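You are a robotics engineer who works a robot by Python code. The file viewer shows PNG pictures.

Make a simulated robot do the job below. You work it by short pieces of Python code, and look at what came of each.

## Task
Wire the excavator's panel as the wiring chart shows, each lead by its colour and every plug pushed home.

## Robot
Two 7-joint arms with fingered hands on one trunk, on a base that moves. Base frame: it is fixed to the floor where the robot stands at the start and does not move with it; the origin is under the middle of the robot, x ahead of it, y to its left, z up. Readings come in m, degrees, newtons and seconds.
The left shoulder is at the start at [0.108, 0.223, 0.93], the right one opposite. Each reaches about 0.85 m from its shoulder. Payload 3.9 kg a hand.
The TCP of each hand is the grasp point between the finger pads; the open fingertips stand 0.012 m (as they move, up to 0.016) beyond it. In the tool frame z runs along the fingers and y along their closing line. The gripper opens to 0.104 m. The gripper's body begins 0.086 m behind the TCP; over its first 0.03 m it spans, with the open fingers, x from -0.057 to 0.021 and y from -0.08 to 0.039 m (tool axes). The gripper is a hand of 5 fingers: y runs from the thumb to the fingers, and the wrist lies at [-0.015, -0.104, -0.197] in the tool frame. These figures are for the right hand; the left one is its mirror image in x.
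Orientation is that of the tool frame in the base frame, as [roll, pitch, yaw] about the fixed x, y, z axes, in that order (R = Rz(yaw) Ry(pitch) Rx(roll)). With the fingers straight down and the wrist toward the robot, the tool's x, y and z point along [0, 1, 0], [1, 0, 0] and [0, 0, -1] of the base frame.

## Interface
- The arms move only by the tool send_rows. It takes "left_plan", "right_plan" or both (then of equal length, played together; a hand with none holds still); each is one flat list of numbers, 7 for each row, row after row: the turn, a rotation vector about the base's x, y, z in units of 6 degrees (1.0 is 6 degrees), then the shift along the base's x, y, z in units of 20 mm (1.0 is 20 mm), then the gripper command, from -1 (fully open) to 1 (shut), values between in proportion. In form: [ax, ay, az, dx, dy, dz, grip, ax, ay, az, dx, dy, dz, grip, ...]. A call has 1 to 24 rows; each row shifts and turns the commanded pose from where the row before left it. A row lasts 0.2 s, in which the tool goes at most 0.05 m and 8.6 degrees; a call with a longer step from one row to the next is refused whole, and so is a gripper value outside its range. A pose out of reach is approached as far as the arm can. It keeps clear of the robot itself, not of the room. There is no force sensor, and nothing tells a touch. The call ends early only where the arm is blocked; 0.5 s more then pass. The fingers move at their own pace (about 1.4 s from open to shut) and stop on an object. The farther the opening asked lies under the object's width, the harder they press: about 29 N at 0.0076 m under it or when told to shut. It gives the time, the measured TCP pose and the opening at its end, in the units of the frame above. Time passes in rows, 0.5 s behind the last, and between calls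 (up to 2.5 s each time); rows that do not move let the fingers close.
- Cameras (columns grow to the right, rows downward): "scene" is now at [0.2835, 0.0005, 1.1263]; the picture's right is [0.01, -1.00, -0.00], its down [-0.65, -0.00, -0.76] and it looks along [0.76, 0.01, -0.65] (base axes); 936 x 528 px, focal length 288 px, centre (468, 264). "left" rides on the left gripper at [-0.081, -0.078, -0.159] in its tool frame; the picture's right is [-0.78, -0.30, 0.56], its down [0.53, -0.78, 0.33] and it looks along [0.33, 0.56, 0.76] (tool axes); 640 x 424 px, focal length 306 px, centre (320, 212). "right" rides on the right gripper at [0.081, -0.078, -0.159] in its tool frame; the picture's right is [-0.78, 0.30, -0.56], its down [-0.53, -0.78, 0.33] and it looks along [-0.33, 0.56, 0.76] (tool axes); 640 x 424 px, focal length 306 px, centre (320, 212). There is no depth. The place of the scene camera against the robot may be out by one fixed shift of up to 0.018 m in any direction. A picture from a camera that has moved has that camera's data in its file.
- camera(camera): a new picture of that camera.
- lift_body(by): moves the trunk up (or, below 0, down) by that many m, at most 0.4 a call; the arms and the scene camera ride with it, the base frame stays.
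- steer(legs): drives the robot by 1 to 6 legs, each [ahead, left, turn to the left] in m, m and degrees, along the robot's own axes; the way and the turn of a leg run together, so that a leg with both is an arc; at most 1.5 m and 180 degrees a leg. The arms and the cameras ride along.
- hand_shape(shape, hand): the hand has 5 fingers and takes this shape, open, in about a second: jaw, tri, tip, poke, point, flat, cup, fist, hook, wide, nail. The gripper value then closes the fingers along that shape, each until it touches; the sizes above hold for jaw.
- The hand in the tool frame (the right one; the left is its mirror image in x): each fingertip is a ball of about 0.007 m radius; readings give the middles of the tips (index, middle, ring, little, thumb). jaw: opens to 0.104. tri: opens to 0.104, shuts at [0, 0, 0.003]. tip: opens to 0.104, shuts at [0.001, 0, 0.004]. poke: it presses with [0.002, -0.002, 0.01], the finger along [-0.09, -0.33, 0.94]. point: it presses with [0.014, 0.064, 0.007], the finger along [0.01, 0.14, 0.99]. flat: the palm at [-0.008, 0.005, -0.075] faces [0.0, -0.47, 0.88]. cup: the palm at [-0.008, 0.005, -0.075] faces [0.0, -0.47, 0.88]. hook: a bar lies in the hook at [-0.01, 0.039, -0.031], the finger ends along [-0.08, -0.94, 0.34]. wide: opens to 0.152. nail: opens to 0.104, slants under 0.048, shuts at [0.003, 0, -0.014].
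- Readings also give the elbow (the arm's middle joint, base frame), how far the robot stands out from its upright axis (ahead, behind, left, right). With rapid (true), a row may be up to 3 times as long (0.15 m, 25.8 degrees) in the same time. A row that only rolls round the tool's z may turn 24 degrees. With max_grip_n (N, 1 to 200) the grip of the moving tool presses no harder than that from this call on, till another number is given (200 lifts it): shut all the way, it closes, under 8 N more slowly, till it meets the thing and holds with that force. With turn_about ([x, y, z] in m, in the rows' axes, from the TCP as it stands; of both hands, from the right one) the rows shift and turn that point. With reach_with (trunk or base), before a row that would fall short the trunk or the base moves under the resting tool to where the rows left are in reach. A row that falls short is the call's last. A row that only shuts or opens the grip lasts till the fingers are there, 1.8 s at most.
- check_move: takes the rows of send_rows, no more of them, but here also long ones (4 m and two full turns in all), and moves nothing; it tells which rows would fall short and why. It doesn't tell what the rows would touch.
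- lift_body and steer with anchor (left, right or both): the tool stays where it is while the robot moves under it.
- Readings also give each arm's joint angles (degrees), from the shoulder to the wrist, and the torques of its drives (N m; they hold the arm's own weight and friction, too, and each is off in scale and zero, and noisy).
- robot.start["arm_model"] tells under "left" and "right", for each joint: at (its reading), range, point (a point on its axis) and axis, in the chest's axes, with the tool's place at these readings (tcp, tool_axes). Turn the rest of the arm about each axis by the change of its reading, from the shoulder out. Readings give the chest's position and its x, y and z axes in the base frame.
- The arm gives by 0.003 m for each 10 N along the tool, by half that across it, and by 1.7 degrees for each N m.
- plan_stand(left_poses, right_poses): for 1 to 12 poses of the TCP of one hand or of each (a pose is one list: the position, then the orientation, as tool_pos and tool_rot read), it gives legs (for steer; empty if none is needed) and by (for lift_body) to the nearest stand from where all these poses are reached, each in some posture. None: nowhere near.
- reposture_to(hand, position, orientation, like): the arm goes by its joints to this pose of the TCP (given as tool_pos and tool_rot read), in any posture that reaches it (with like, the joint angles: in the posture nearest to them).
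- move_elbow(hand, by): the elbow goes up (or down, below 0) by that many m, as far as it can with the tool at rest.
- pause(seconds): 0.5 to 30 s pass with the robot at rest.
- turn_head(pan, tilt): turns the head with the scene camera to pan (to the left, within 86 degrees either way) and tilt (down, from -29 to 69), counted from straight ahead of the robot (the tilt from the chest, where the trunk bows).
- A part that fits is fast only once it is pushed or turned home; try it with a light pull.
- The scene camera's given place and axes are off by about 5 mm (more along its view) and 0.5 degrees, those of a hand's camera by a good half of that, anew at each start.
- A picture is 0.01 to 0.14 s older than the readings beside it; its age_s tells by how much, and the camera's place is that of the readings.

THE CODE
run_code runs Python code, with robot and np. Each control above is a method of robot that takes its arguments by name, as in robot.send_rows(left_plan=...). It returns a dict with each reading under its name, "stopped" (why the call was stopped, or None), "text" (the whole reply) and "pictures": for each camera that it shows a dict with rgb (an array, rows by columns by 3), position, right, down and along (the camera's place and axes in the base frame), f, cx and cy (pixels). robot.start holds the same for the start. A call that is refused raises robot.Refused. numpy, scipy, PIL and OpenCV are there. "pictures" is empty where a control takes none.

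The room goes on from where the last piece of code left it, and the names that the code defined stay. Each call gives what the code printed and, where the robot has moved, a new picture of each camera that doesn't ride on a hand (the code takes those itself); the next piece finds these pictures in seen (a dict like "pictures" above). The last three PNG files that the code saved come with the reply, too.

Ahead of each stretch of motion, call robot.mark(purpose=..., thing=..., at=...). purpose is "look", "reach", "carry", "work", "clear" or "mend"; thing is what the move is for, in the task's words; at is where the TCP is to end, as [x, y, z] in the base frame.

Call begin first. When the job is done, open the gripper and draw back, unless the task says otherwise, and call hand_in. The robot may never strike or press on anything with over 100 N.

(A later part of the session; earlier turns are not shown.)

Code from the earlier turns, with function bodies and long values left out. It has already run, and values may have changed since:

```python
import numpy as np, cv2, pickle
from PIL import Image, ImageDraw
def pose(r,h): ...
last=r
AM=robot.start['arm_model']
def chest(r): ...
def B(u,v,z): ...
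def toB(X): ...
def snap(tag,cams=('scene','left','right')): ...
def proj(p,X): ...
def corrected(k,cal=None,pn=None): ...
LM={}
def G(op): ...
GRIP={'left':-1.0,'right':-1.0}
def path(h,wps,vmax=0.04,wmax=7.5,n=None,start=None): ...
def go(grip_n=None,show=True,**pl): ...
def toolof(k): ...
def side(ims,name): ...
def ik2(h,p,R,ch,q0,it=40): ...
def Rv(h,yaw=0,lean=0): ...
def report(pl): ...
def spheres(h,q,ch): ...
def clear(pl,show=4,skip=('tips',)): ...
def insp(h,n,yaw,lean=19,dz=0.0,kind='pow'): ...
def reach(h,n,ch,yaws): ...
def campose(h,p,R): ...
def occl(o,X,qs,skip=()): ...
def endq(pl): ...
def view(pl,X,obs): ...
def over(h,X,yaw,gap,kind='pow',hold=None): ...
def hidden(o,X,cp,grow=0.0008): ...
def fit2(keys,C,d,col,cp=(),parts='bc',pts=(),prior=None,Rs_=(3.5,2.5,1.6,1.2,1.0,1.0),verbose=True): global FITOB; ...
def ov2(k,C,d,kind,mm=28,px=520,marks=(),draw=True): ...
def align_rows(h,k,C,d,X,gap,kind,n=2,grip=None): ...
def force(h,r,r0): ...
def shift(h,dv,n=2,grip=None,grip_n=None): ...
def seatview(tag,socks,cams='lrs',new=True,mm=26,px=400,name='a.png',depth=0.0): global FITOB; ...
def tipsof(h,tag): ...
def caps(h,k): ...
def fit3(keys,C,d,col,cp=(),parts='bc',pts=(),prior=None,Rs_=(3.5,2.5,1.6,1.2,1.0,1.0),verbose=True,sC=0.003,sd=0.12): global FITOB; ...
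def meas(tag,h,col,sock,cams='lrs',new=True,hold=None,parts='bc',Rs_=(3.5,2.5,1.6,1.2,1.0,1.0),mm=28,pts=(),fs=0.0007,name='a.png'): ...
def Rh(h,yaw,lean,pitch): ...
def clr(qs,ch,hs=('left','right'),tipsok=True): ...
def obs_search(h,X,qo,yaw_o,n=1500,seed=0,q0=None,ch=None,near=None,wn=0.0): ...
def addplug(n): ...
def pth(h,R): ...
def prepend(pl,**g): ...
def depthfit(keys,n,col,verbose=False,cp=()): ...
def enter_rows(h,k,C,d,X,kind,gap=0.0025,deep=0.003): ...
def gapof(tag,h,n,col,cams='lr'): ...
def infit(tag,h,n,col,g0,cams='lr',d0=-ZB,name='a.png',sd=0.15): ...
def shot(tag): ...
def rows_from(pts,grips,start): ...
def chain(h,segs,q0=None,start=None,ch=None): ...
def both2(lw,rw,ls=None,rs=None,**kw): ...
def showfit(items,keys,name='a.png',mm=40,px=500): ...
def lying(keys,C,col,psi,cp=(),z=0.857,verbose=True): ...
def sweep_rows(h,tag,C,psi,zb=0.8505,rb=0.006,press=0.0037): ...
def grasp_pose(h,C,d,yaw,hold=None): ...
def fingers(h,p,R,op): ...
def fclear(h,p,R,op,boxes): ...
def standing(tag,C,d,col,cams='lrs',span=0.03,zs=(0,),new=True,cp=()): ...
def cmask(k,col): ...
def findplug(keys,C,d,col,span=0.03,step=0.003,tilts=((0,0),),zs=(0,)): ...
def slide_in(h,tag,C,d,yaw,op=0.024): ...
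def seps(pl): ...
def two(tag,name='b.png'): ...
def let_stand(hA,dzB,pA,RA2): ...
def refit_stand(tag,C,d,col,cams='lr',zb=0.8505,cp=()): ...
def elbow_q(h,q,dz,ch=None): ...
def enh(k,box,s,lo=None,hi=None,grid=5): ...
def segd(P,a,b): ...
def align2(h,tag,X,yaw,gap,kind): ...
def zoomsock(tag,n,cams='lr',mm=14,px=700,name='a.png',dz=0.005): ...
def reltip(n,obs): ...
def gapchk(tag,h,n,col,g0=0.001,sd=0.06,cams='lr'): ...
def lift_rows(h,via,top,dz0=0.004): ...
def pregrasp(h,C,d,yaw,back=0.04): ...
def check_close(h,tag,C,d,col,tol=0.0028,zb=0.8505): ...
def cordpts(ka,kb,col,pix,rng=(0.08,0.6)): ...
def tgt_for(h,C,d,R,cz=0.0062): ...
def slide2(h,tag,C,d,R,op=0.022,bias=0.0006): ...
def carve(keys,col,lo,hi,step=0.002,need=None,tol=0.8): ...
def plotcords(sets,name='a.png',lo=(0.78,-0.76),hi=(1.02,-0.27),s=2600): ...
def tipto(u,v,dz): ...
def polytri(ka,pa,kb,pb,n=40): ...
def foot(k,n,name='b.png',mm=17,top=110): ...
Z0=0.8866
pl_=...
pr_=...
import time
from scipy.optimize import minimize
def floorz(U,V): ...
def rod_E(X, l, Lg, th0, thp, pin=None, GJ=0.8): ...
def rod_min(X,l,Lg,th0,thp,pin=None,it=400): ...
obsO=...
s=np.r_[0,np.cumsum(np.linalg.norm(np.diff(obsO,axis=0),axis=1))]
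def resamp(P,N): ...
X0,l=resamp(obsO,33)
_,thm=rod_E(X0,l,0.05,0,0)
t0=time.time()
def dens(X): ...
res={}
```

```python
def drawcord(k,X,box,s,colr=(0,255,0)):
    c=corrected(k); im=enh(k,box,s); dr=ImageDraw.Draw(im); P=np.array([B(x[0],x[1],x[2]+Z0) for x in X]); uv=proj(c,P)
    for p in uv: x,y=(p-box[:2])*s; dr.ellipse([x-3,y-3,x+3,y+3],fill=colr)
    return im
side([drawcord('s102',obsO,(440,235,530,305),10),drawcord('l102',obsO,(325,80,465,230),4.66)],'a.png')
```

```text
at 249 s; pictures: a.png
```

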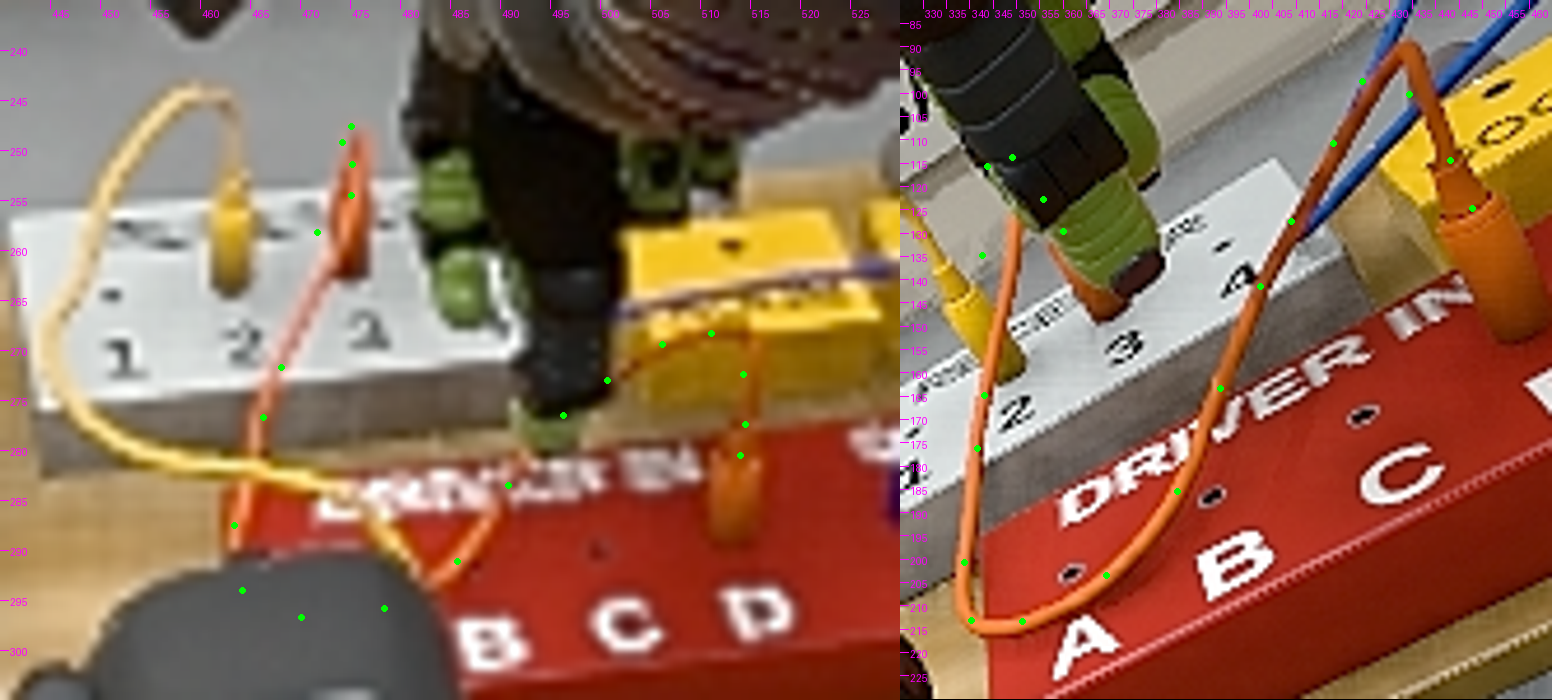

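```python
ys=[(463,252),(462,246),(459,244),(454,248),(450,255),(447,262),(445,268),(445.5,274),(449,278),(456,280.5),(465,282),(474,284),(480,289)]
yr=[(300,113),(285,105),(262,107),(235,118),(210,133),(180,143),(158,165),(143,200),(141,235),(152,270),(168,305),(176,350),(172,410)]
polytri('r102',yr,'s102',ys)
ch=chest(last); qL=np.array(last['left_joint angles']); q=np.array(last['right_joint angles'])
for nm,(pp,Rp) in dict(hov=(B(.879,-.342,Z0+0.06),Rv('right',62,0)),low=(B(.879,-.342,Z0+0.013),Rv('right',62,0)),up=(B(.89,-.37,Z0+0.09),Rv('right',80,0)),top=(B(.905,-.41,Z0+0.115),Rv('right',100,0)),rel=(B(.94,-.47,Z0+0.065),Rv('right',115,0))).items():
    q,e,_=ik2('right',pp,Rp,ch,q); cl=clr({'left':qL,'right':q},ch,('right',)); print(nm,q.round(),round(e,4),{k:round(float(v),3) for k,v in cl.items() if v<0.06})
print(AM['right']['range'])
```

```text
(300, 113) [[0.9238, -0.3348, 0.0812]]
(285, 105) [[0.934, -0.3249, 0.0693]]
(262, 107) [[0.9696, -0.3136, 0.0186]]
(235, 118) [[0.8822, -0.3047, 0.086]]
(210, 133) [[0.9089, -0.2941, 0.0251]]
(180, 143) [[0.8464, -0.2926, 0.0906]]
(158, 165) [[0.8403, -0.2888, 0.0724]]
(143, 200) [[0.8209, -0.2936, 0.0734]]
(141, 235) [[0.8045, -0.3023, 0.0807]]
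(152, 270) [[0.7931, -0.3135, 0.0853]]
(168, 305) [[0.7836, -0.3254, 0.0888]]
(176, 350) [[0.7705, -0.3351, 0.0956]]
(172, 410) [[0.7545, -0.3424, 0.0998]]
hov [ 90.  20. -86.  56. 107. -60. -36.] 0.0 {'rgear': 0.046, 'rpanel': 0.04, 'rpR3': 0.052, 'rpR2': 0.049}
low [ 86.  19. -87.  54. 106. -56. -39.] 0.0 {'arms': 0.045, 'rgear': 0.046, 'rbench': 0.028, 'rpanel': -0.007, 'rpR3': 0.017, 'rpR2': 0.01}
up [ 92.  11. -81.  30. 116. -79. -68.] 0.0001 {'rpR3': 0.053, 'rpR2': 0.055}
top [ 97.  14. -91.  30. 128. -86. -88.] 0.0406 {}
rel [ 102.   14. -125.   30.  154.  -86. -112.] 0.0918 {'rpanel': 0.054, 'rpOA': 0.029, 'rpID': 0.017}
[[-66.0, 170.0], [-23.0, 147.0], [-147.0, 147.0], [2.0, 144.0], [-164.0, 164.0], [-115.0, 115.0], [-172.0, 172.0]]
at 249 s; pictures: none, as the robot has not moved
```

```python
q=np.array(last['right_joint angles'])
WP=dict(low=(B(.853,-.402,Z0+0.0125),Rv('right',28,0)),up=(B(.865,-.404,Z0+0.06),Rv('right',10,0)),top=(B(.888,-.415,Z0+0.115),Rv('right',-25,5)),rt=(B(.922,-.47,Z0+0.098),Rv('right',-48,10)),rel=(B(.928,-.497,Z0+0.075),Rv('right',-55,12)))
for nm,(pp,Rp) in WP.items():
    q,e,_=ik2('right',pp,Rp,ch,q); cl=clr({'left':qL,'right':q},ch,('right',)); print(nm,q.round(),round(e,4),{k:round(float(v),3) for k,v in cl.items() if v<0.06})
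t,Rt=toolof('r102'); print(toB(t))
rows=path('right',[(B(.852,-.400,Z0+0.04),WP['low'][1]),WP['low']+(G(0.026),0.009)],vmax=0.015,start=(t,Rt)); report({'right':rows}); clear({'right':rows})
```

```text
low [ 87.  34. -92.  82.  74. -49.  20.] 0.0 {'arms': 0.031, 'rbench': 0.027, 'rpanel': -0.007, 'rpOA': 0.049, 'rpR3': 0.037, 'rpID': 0.011, 'rpR2': 0.046}
up [ 93.  32. -93.  83.  66. -59.  44.] 0.0 {'rpanel': 0.04, 'rpR3': 0.045, 'rpID': 0.028, 'rpR2': 0.058}
top [ 99.  25. -92.  77.  60. -77.  78.] 0.0 {}
rt [ 96.  23. -92.  66.  56. -80.  93.] 0.0 {}
rel [ 94.  24. -93.  64.  54. -79.  99.] 0.0 {'rpanel': 0.055, 'rpDipper': 0.041}
[ 0.8381 -0.3937  0.9528]
right 8 q [ 86.  35. -90.  82.  73. -50.  20.] elbow end [ 0.53 -0.66  1.12] minV -0.657 minZ 1.122 wrist [ 0.77 -0.47  1.1 ] err 0.0 margin 49.0
[(0.011, 'r:pID', 7, 'thumb'), (0.033, 'arms', 7, ('mcp', 'cam')), (0.039, 'r:pR3', 7, 'fing'), (0.048, 'r:pOA', 7, 'little')]
at 249 s; pictures: none, as the robot has not moved
```

```python
robot.mark(purpose='reach',thing='orange slack lying over DRIVER IN B',at=WP['low'][0].tolist())
r0=last; r=go(right=rows); print(force('right',r,r0))
shot('103'); print(toB(toolof('r103')[0])-[0,0,Z0])
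side([enh('l103',(325,80,465,230),5),enh('r103',(200,170,390,320),5)],'a.png')
```

```text
t 251.2 stopped None base [0.322, -0.1488, 12.6] chest [0.3092, -0.1507, 1.159]
  right [0.9351, -0.1285, 0.8986] [180.0, 0.0, 135.7] open 0.0274 q [85.7, 34.4, -89.4, 81.8, 73.2, -50.1, 19.0] elbow [0.7008, -0.4646, 1.1237]
(array([ 2.9,  0.2, -2.6]), array([0.81, 0.07, 0.37, 0.84, 0.44, 0.24, 0.02]))
[ 0.8531 -0.4016  0.0126]
at 251 s; pictures: scene, a.png
```

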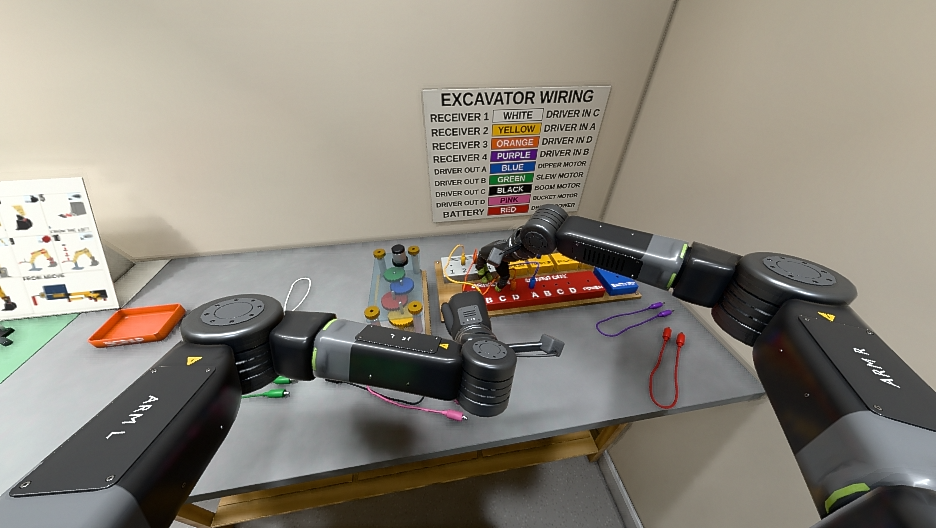

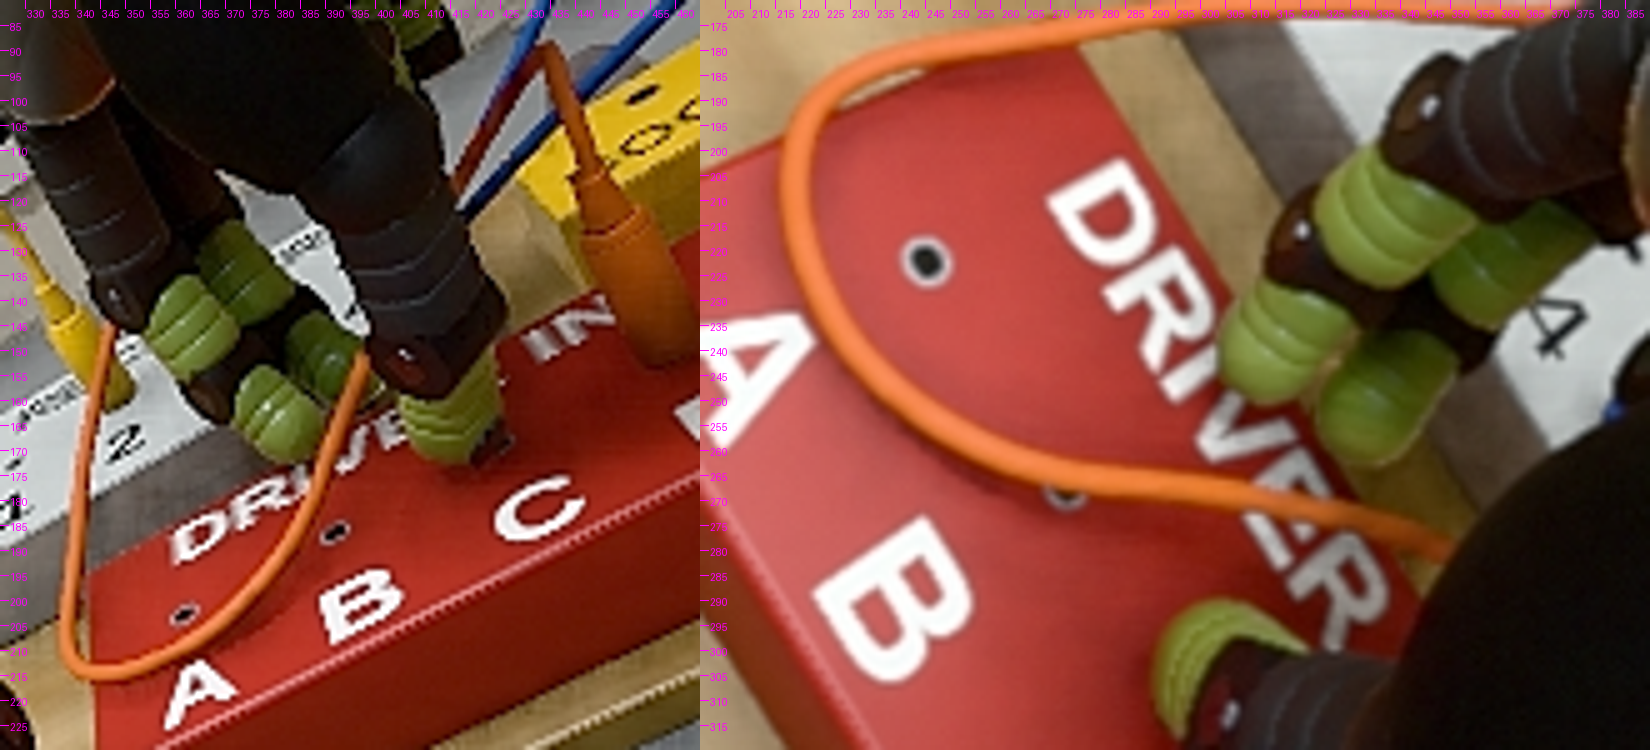

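```python
robot.mark(purpose='work',thing='lay the orange slack over, clear of DRIVER IN A-C',at=WP['rel'][0].tolist())
r=go(grip_n=2.5,right=np.array([[0,0,0,0,0,0,1.0]])); print(np.array(r['right_fingertips'])[[0,1,4]].tolist())
snap('104',('right',))
rows=path('right',[WP['up'],(B(.884,-.413,Z0+0.108),WP['top'][1])],vmax=0.014,wmax=6.5); 
r0=last; r=go(right=rows); print(force('right',r,r0))
shot('105'); two('105'); enh('r104',(220,190,400,320),5).save('a.png')
```

```text
t 253.1 stopped None base [0.322, -0.1488, 12.6] chest [0.3093, -0.1507, 1.159]
  right [0.9352, -0.1284, 0.899] [180.0, 0.0, 135.7] open 0.0 q [85.7, 34.4, -89.3, 81.8, 73.2, -50.1, 19.0] elbow [0.7038, -0.4636, 1.123]
[[0.0101, 0.0024, 0.0042], [-0.0083, 0.0007, 0.0045], [-0.0004, -0.0077, 0.004]]
t 255.6 stopped None base [0.322, -0.1488, 12.6] chest [0.3095, -0.1516, 1.1575]
  right [0.9669, -0.1319, 0.9938] [-179.8, -4.9, 81.7] open 0.0 q [95.9, 25.7, -88.5, 79.5, 57.4, -79.6, 78.5] elbow [0.7159, -0.4133, 1.1735]
(array([-4.9, -2.2, -5. ]), array([ 4.02, -1.71,  2.08, -0.6 , -1.3 ,  0.43,  0.17]))
at 257 s; pictures: scene, b.png, a.png
```

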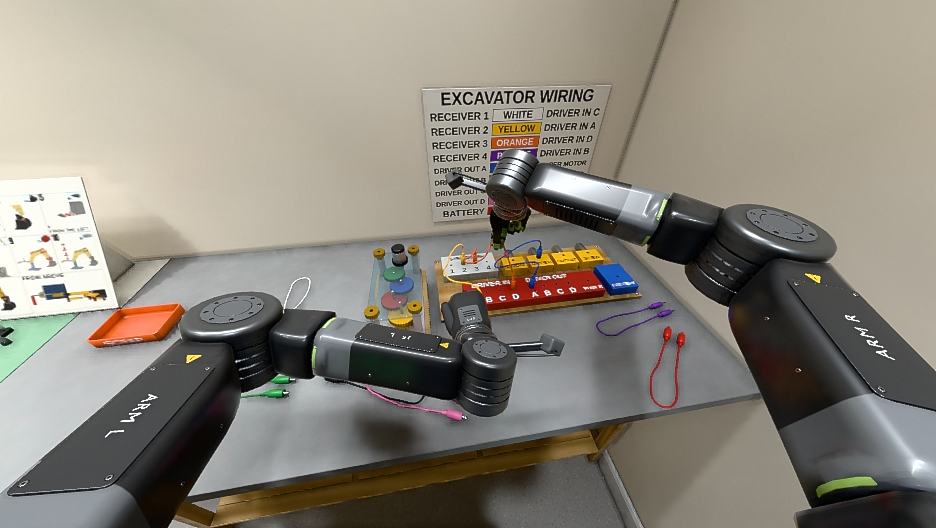

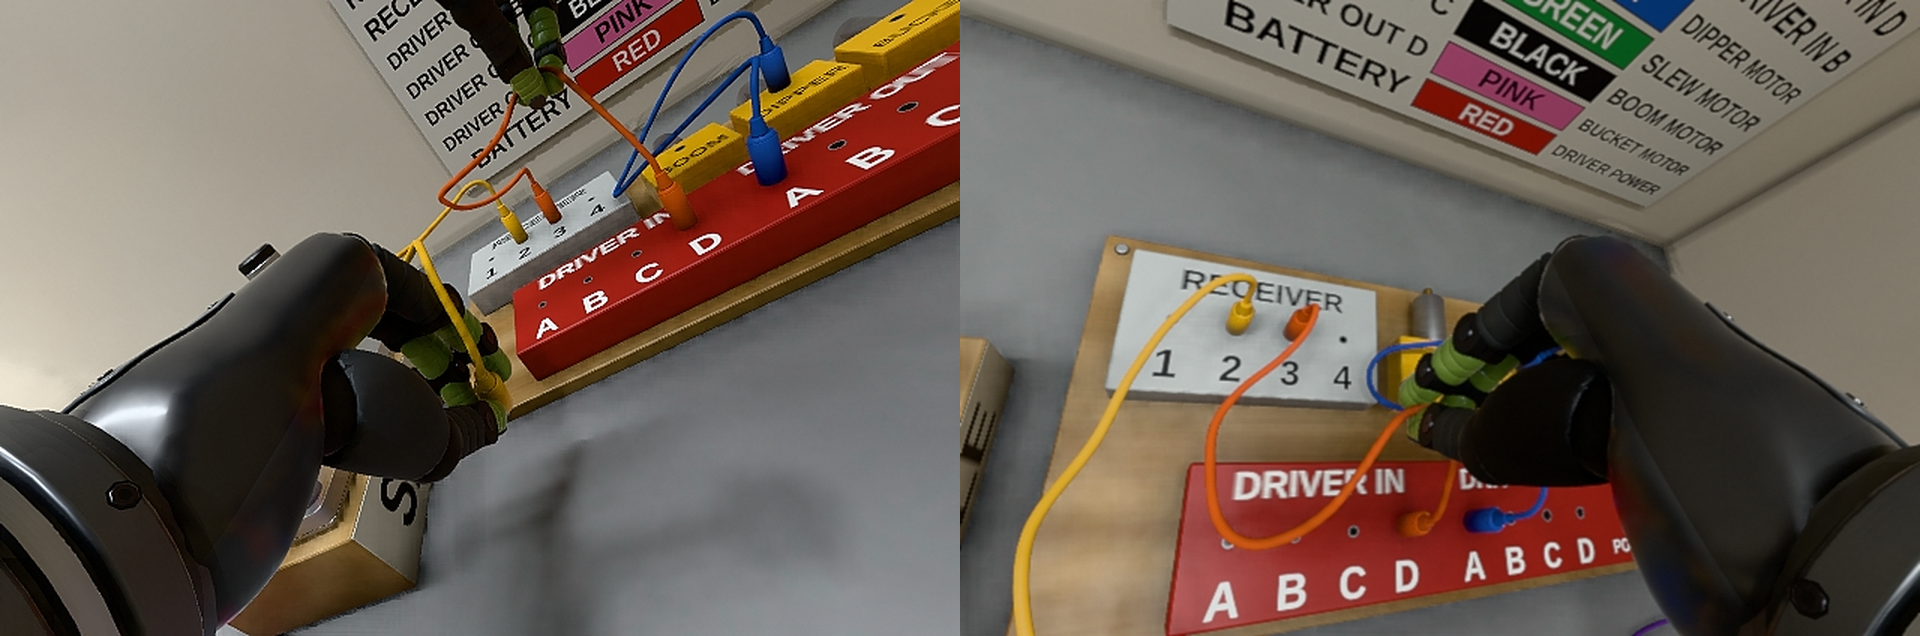

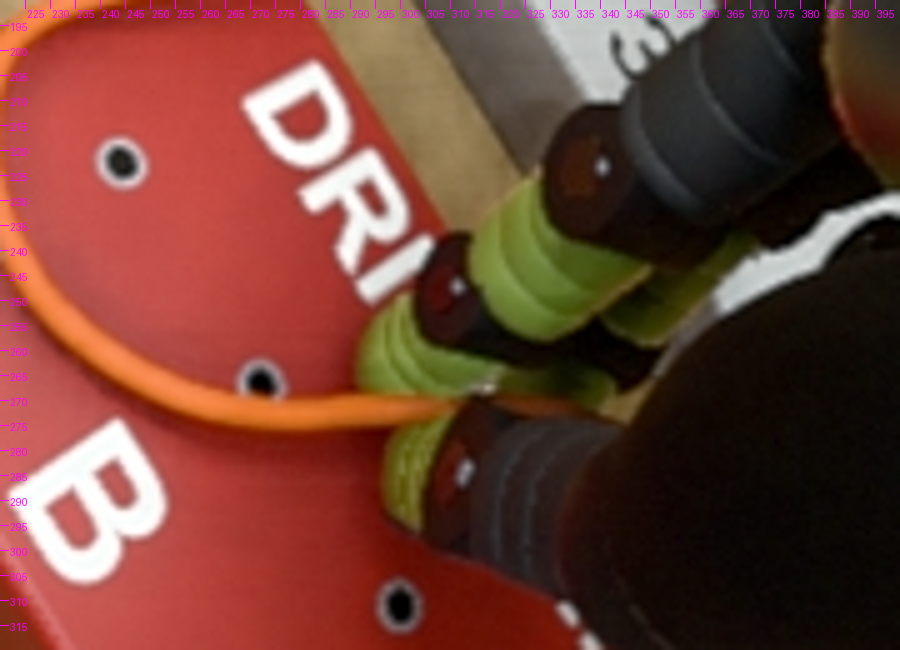

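```python
rows=path('right',[(B(.905,-.44,Z0+0.118),Rv('right',-36,8)),(B(.922,-.475,Z0+0.112),Rv('right',-46,10))],vmax=0.012,wmax=6.5); report({'right':rows}); clear({'right':rows})
r0=last; r=go(right=rows); print(force('right',r,r0))
shot('106'); two('106')
```

```text
right 8 q [ 96.  24. -88.  68.  55. -82.  89.] elbow end [ 0.56 -0.61  1.17] minV -0.611 minZ 1.17 wrist [ 0.81 -0.43  1.19] err 0.0 margin 33.0
[(0.064, 'r:pID', 0, 'tips'), (0.076, 'r:pR3', 0, 'tips'), (0.084, 'r:pDipper', 7, 'tips'), (0.086, 'r:pOA', 7, 'tips')]
t 261.3 stopped None base [0.3219, -0.1487, 12.6] chest [0.3098, -0.1506, 1.1567]
  right [1.0152, -0.1733, 0.9903] [-179.7, -9.7, 62.0] open 0.0 q [95.8, 24.6, -89.1, 69.0, 55.3, -81.5, 90.1] elbow [0.7204, -0.4044, 1.1708]
(array([-11.9,   6.7,  -9.8]), array([ 8.93,  3.85,  1.76, -4.07, -3.33,  1.15,  0.28]))
at 261 s; pictures: scene, b.png
```

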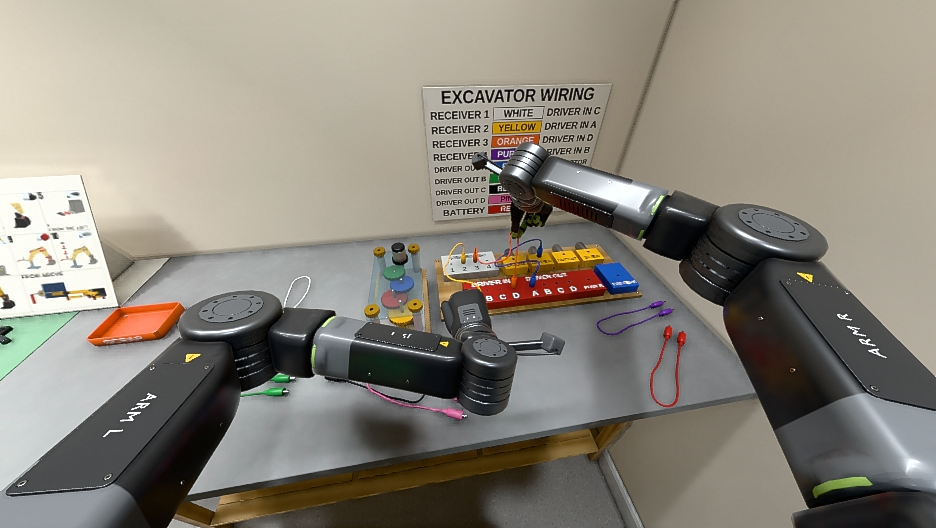

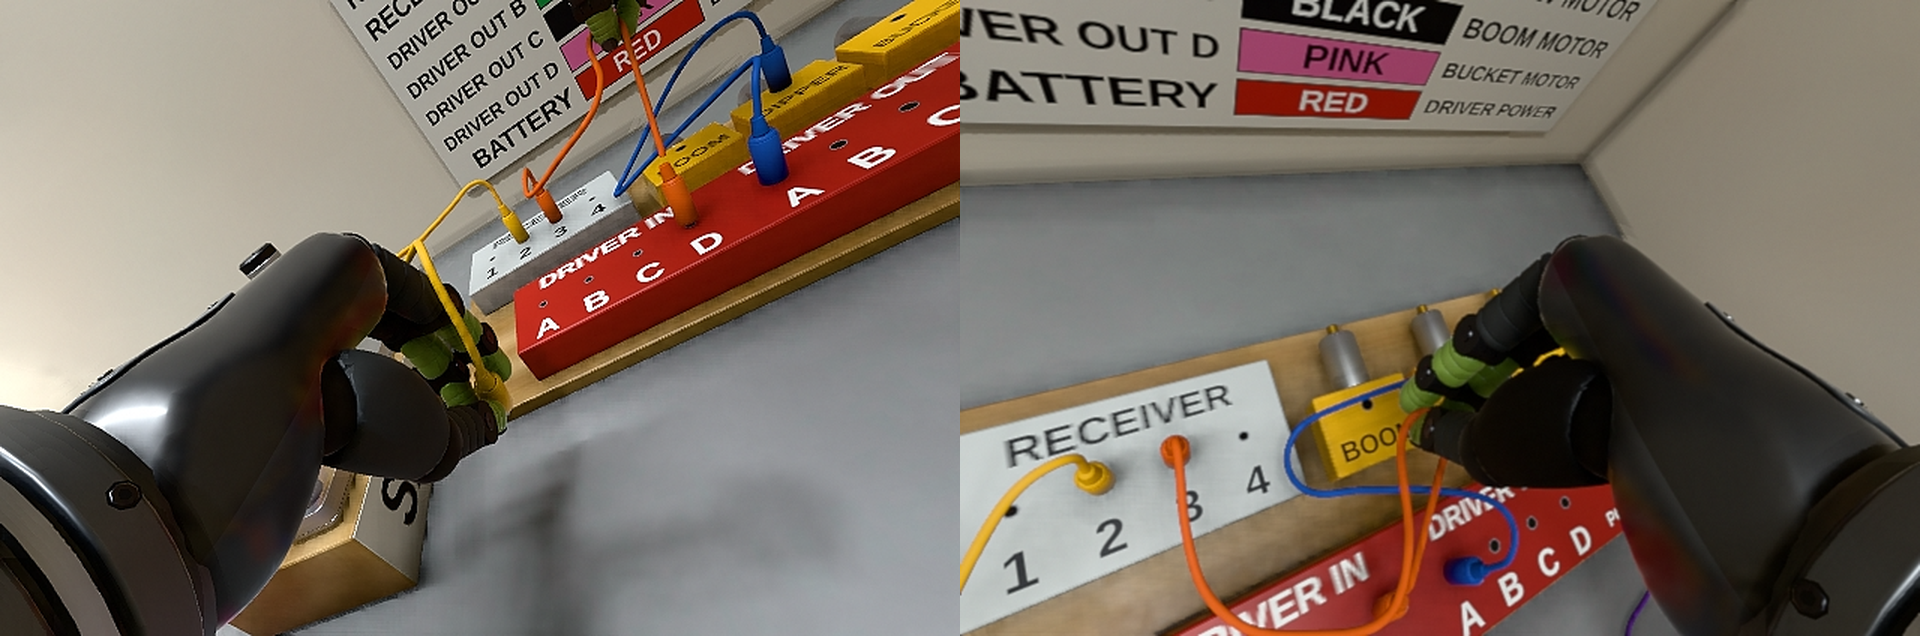

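```python
seatview('106',['ID','R3'],cams='l',new=False)
t,Rt=toolof('r106'); print(toB(t)-[0,0,Z0], np.array(last['right_fingertips'])[[0,1,4]].tolist())
side([enh('l106',(330,0,480,160),5),enh('r106',(120,250,360,424),4.6)],'b.png')
```

```text
[ 0.917  -0.4686  0.1046] [[0.0092, -0.0001, 0.0031], [-0.0091, -0.0014, 0.0041], [-0.0019, -0.0085, 0.0038]]
at 261 s; pictures: a.png, b.png
```

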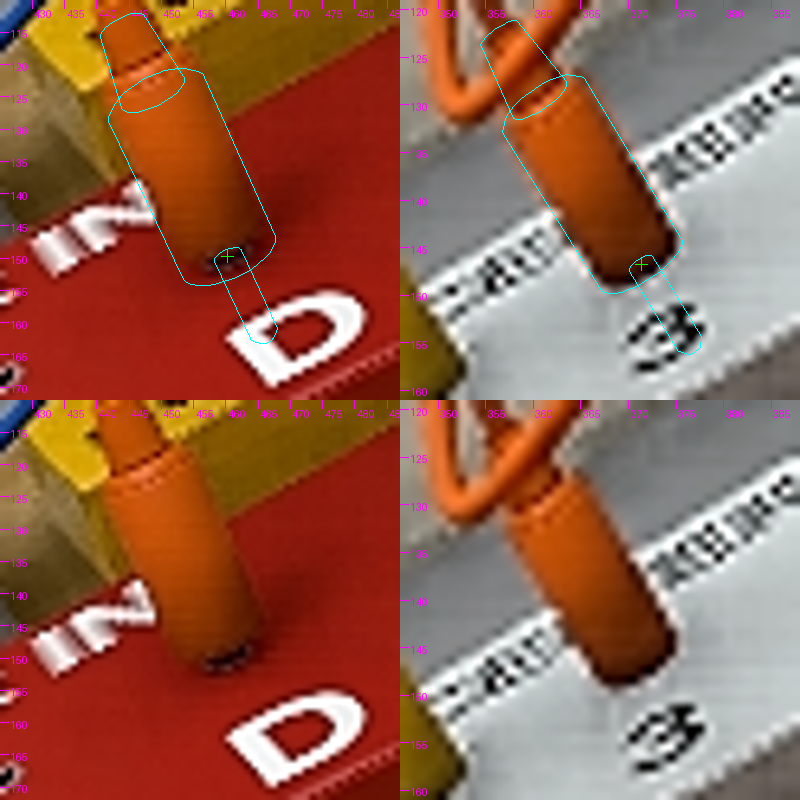

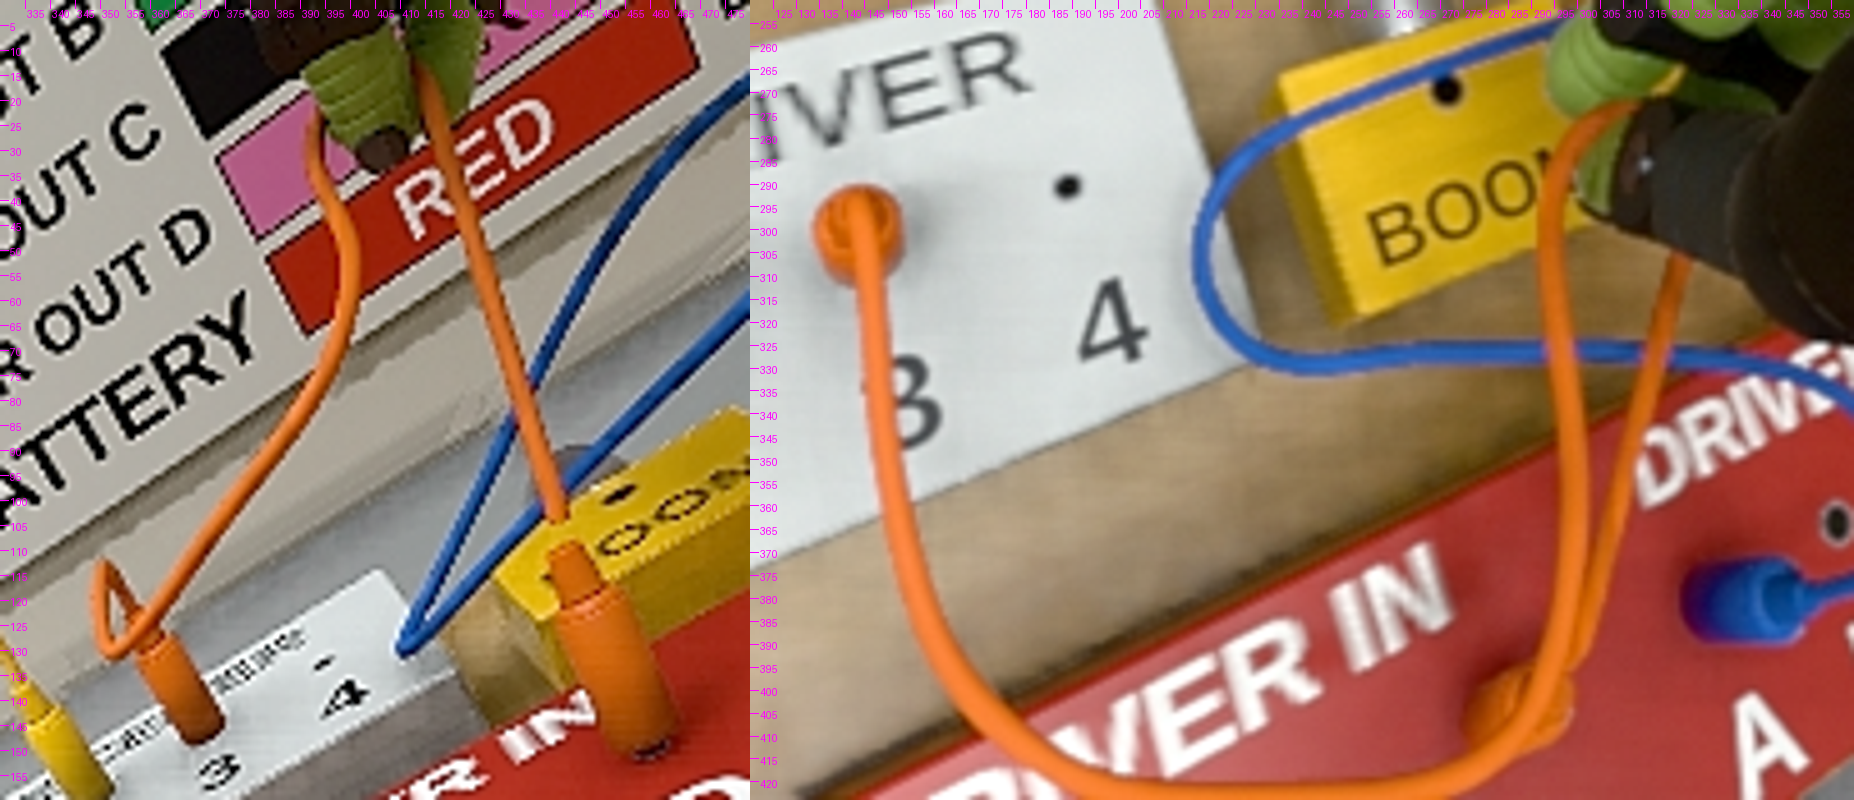

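```python
robot.mark(purpose='mend',thing='orange cord: ease the pull and lay it to the right',at=B(.888,-.51,Z0+0.068).tolist())
rows=path('right',[(B(.900,-.473,Z0+0.092),Rv('right',-50,10)),(B(.886,-.507,Z0+0.070),Rv('right',-58,10))],vmax=0.014,wmax=6.5,start=(B(.922,-.475,Z0+0.112),Rv('right',-46,10))); report({'right':rows}); clear({'right':rows})
r=go(right=rows); print(force('right',r,r0))
shot('107'); two('107'); print(toB(toolof('r107')[0])-[0,0,Z0])
seatview('107',['ID','R3'],cams='l',new=False)
```

```text
right 7 q [ 92.  30. -91.  78.  52. -88. 105.] elbow end [ 0.55 -0.63  1.15] minV -0.631 minZ 1.151 wrist [ 0.78 -0.44  1.14] err 0.0 margin 27.0
[(0.026, 'r:pOA', 6, 'tips'), (0.041, 'r:pID', 4, 'tips'), (0.046, 'r:pDipper', 6, 'fing'), (0.086, 'r:pR3', 1, 'tips')]
t 263.2 stopped None base [0.322, -0.1488, 12.6] chest [0.3102, -0.1519, 1.1571]
  right [0.997, -0.2162, 0.9605] [-179.9, -10.2, 49.9] open 0.0 q [92.9, 29.7, -90.5, 77.2, 51.7, -87.6, 104.6] elbow [0.714, -0.4378, 1.1546]
(array([3.2, 1.8, 5.9]), array([-3.86,  0.92, -3.24, -0.37,  0.81, -1.11, -0.25]))
[ 0.8859 -0.5034  0.0728]
at 263 s; pictures: scene, b.png, a.png
```

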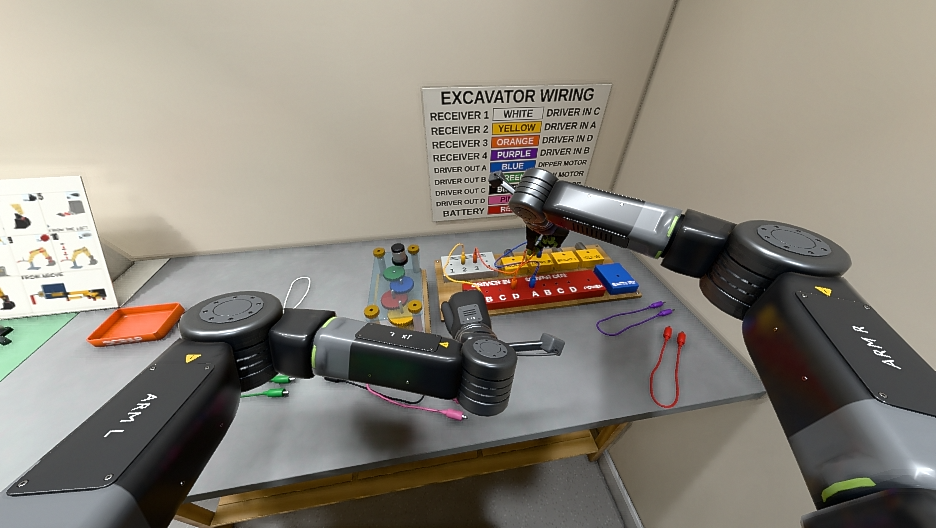

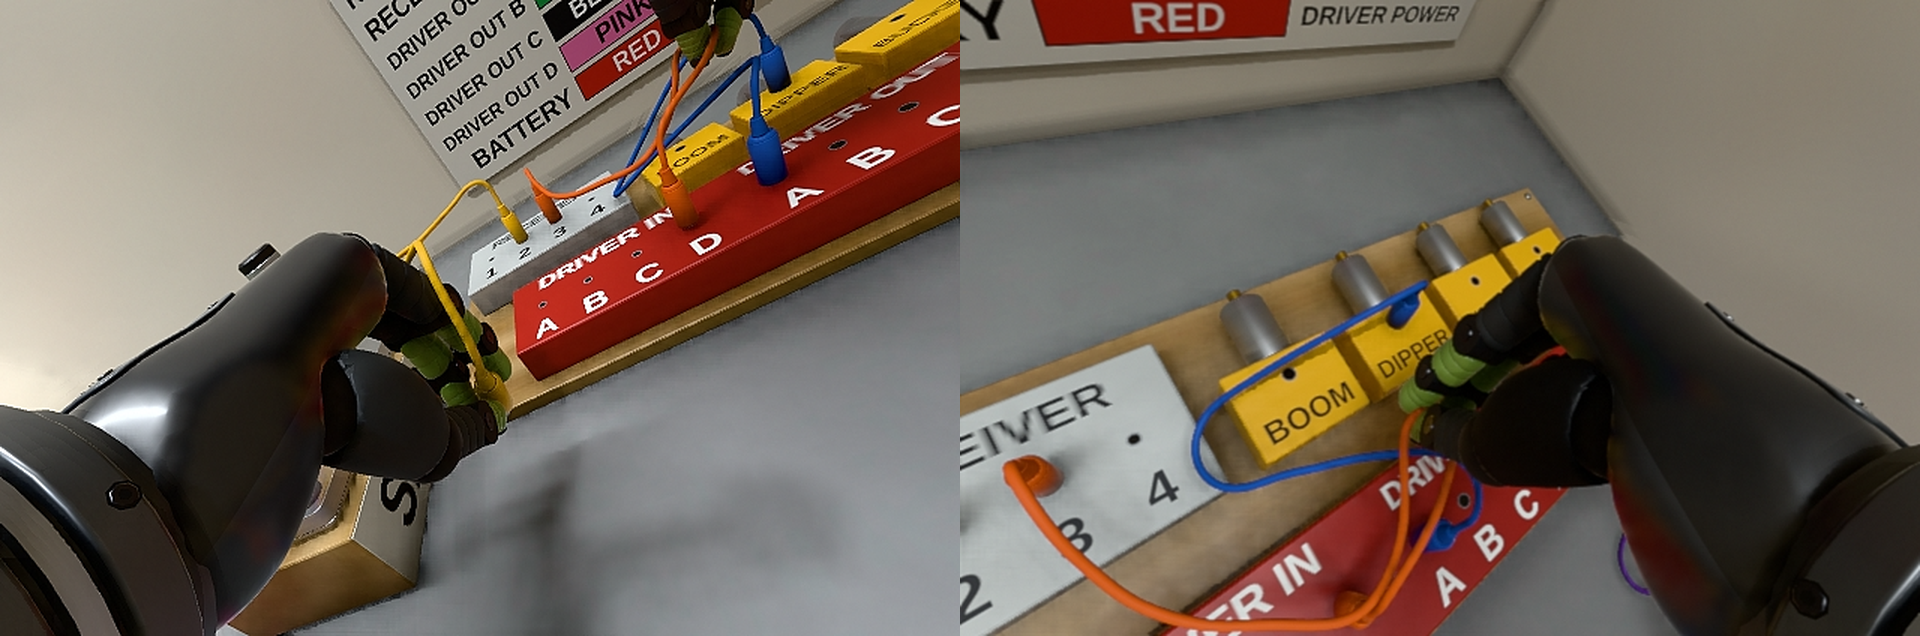

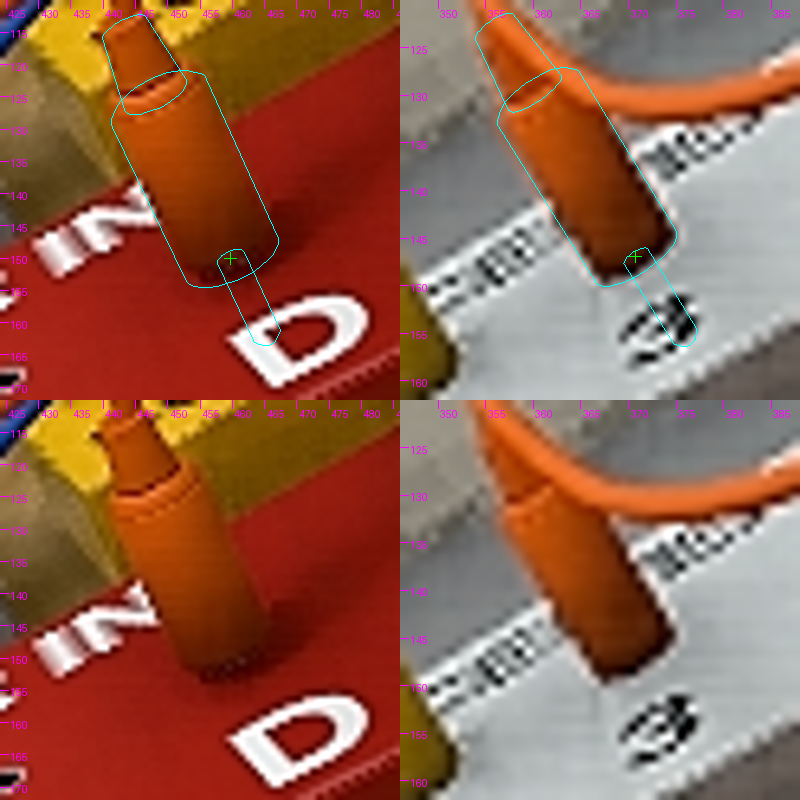

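```python
side([enh(k,(430,105,480,160),12) for k in ('l102','l107')],'a.png')
for k in ('102','107'): 
    print(proj(corrected('l'+k),LM['ID']).round(2)); infit(k,'right','ID','orange',0.0,cams='l',name=None,sd=0.02)
pl_=[(353,114),(358,122),(364,129),(372,131),(385,128),(400,122),(415,113),(428,101),(438,85),(446,65),(451,45)]
pr_=[(33,312),(50,340),(75,372),(110,400),(150,414),(200,418),(250,414),(280,400),(294,370),(296,330),(297,295)]
polytri('r107',pr_,'l107',pl_)
```

```text
[459.54 150.04]
fit n [19] rms 0.78 C [ 0.836  -0.4474  0.8994] d [ 0.004 -0.009 -1.   ] sd mm [0.47 0.13 0.36] deg [0.9 0.8]
ID gap mm -0.16 centre off [-0.1  0.5]
[459.76 150.  ]
fit n [21] rms 0.81 C [ 0.8362 -0.4479  0.901 ] d [-0.006  0.007 -1.   ] sd mm [0.48 0.12 0.33] deg [0.8 0.7]
ID gap mm 1.51 centre off [ 0.1 -0.1]
(33, 312) [[0.9479, -0.3788, 0.0476]]
(50, 340) [[0.9311, -0.3804, 0.0521]]
(75, 372) [[0.9123, -0.3831, 0.0534]]
(110, 400) [[0.8933, -0.3876, 0.0406]]
(150, 414) [[0.8763, -0.3983, 0.0398]]
(200, 418) [[0.8593, -0.4156, 0.0415]]
(250, 414) [[0.845, -0.4357, 0.0474]]
(280, 400) [[0.8415, -0.4507, 0.0551]]
(294, 370) [[0.8498, -0.4636, 0.0619]]
(296, 330) [[0.8664, -0.4752, 0.0662]]
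(297, 295) []
at 263 s; pictures: a.png
```

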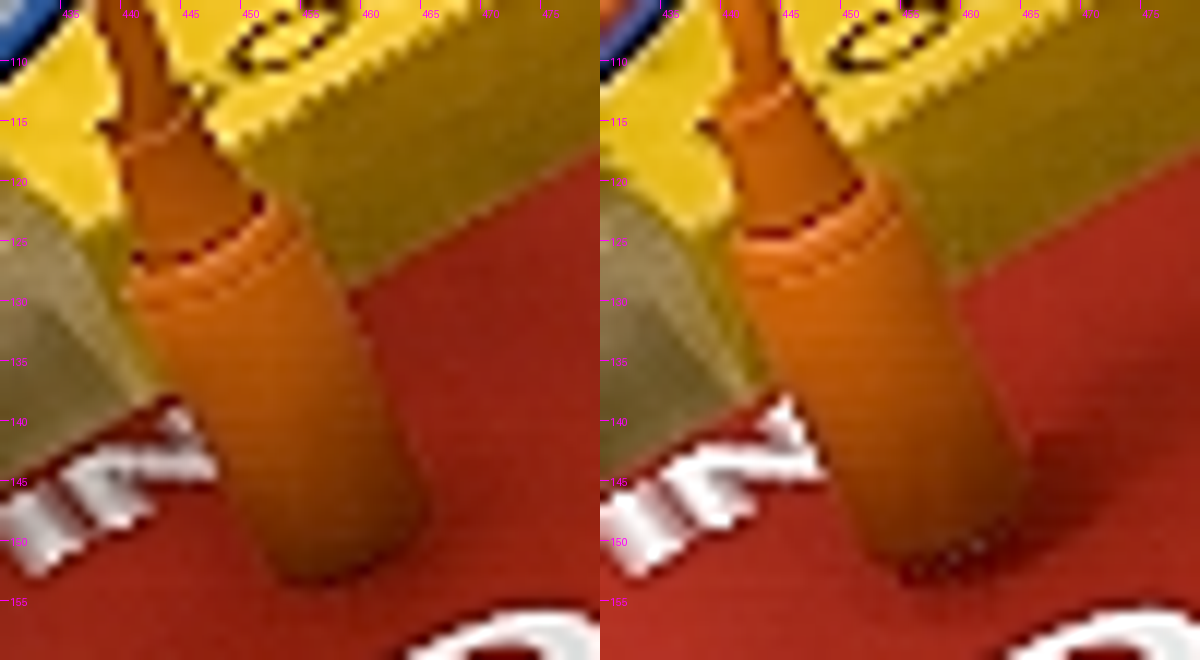

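```python
robot.mark(purpose='clear',thing='orange cord',at=B(.885,-.505,Z0+0.115).tolist())
pR,RR=pose(last,'right'); GRIP['right']=G(0.028)
rows=path('right',[(pR+B(0.004,-0.004,0.022),RR),(pR+B(0.0,-0.002,0.045),Rv('right',-45,10))],vmax=0.012)
r=go(**prepend({'right':rows}))
shot('108'); two('108')
```

```text
t 265.7 stopped None base [0.322, -0.1487, 12.6] chest [0.3106, -0.1514, 1.1569]
  right [0.9959, -0.2159, 0.9989] [179.7, -9.9, 62.7] open 0.0286 q [95.7, 33.9, -87.7, 80.7, 54.5, -83.5, 91.0] elbow [0.7064, -0.46, 1.1701]
at 266 s; pictures: scene, b.png
```

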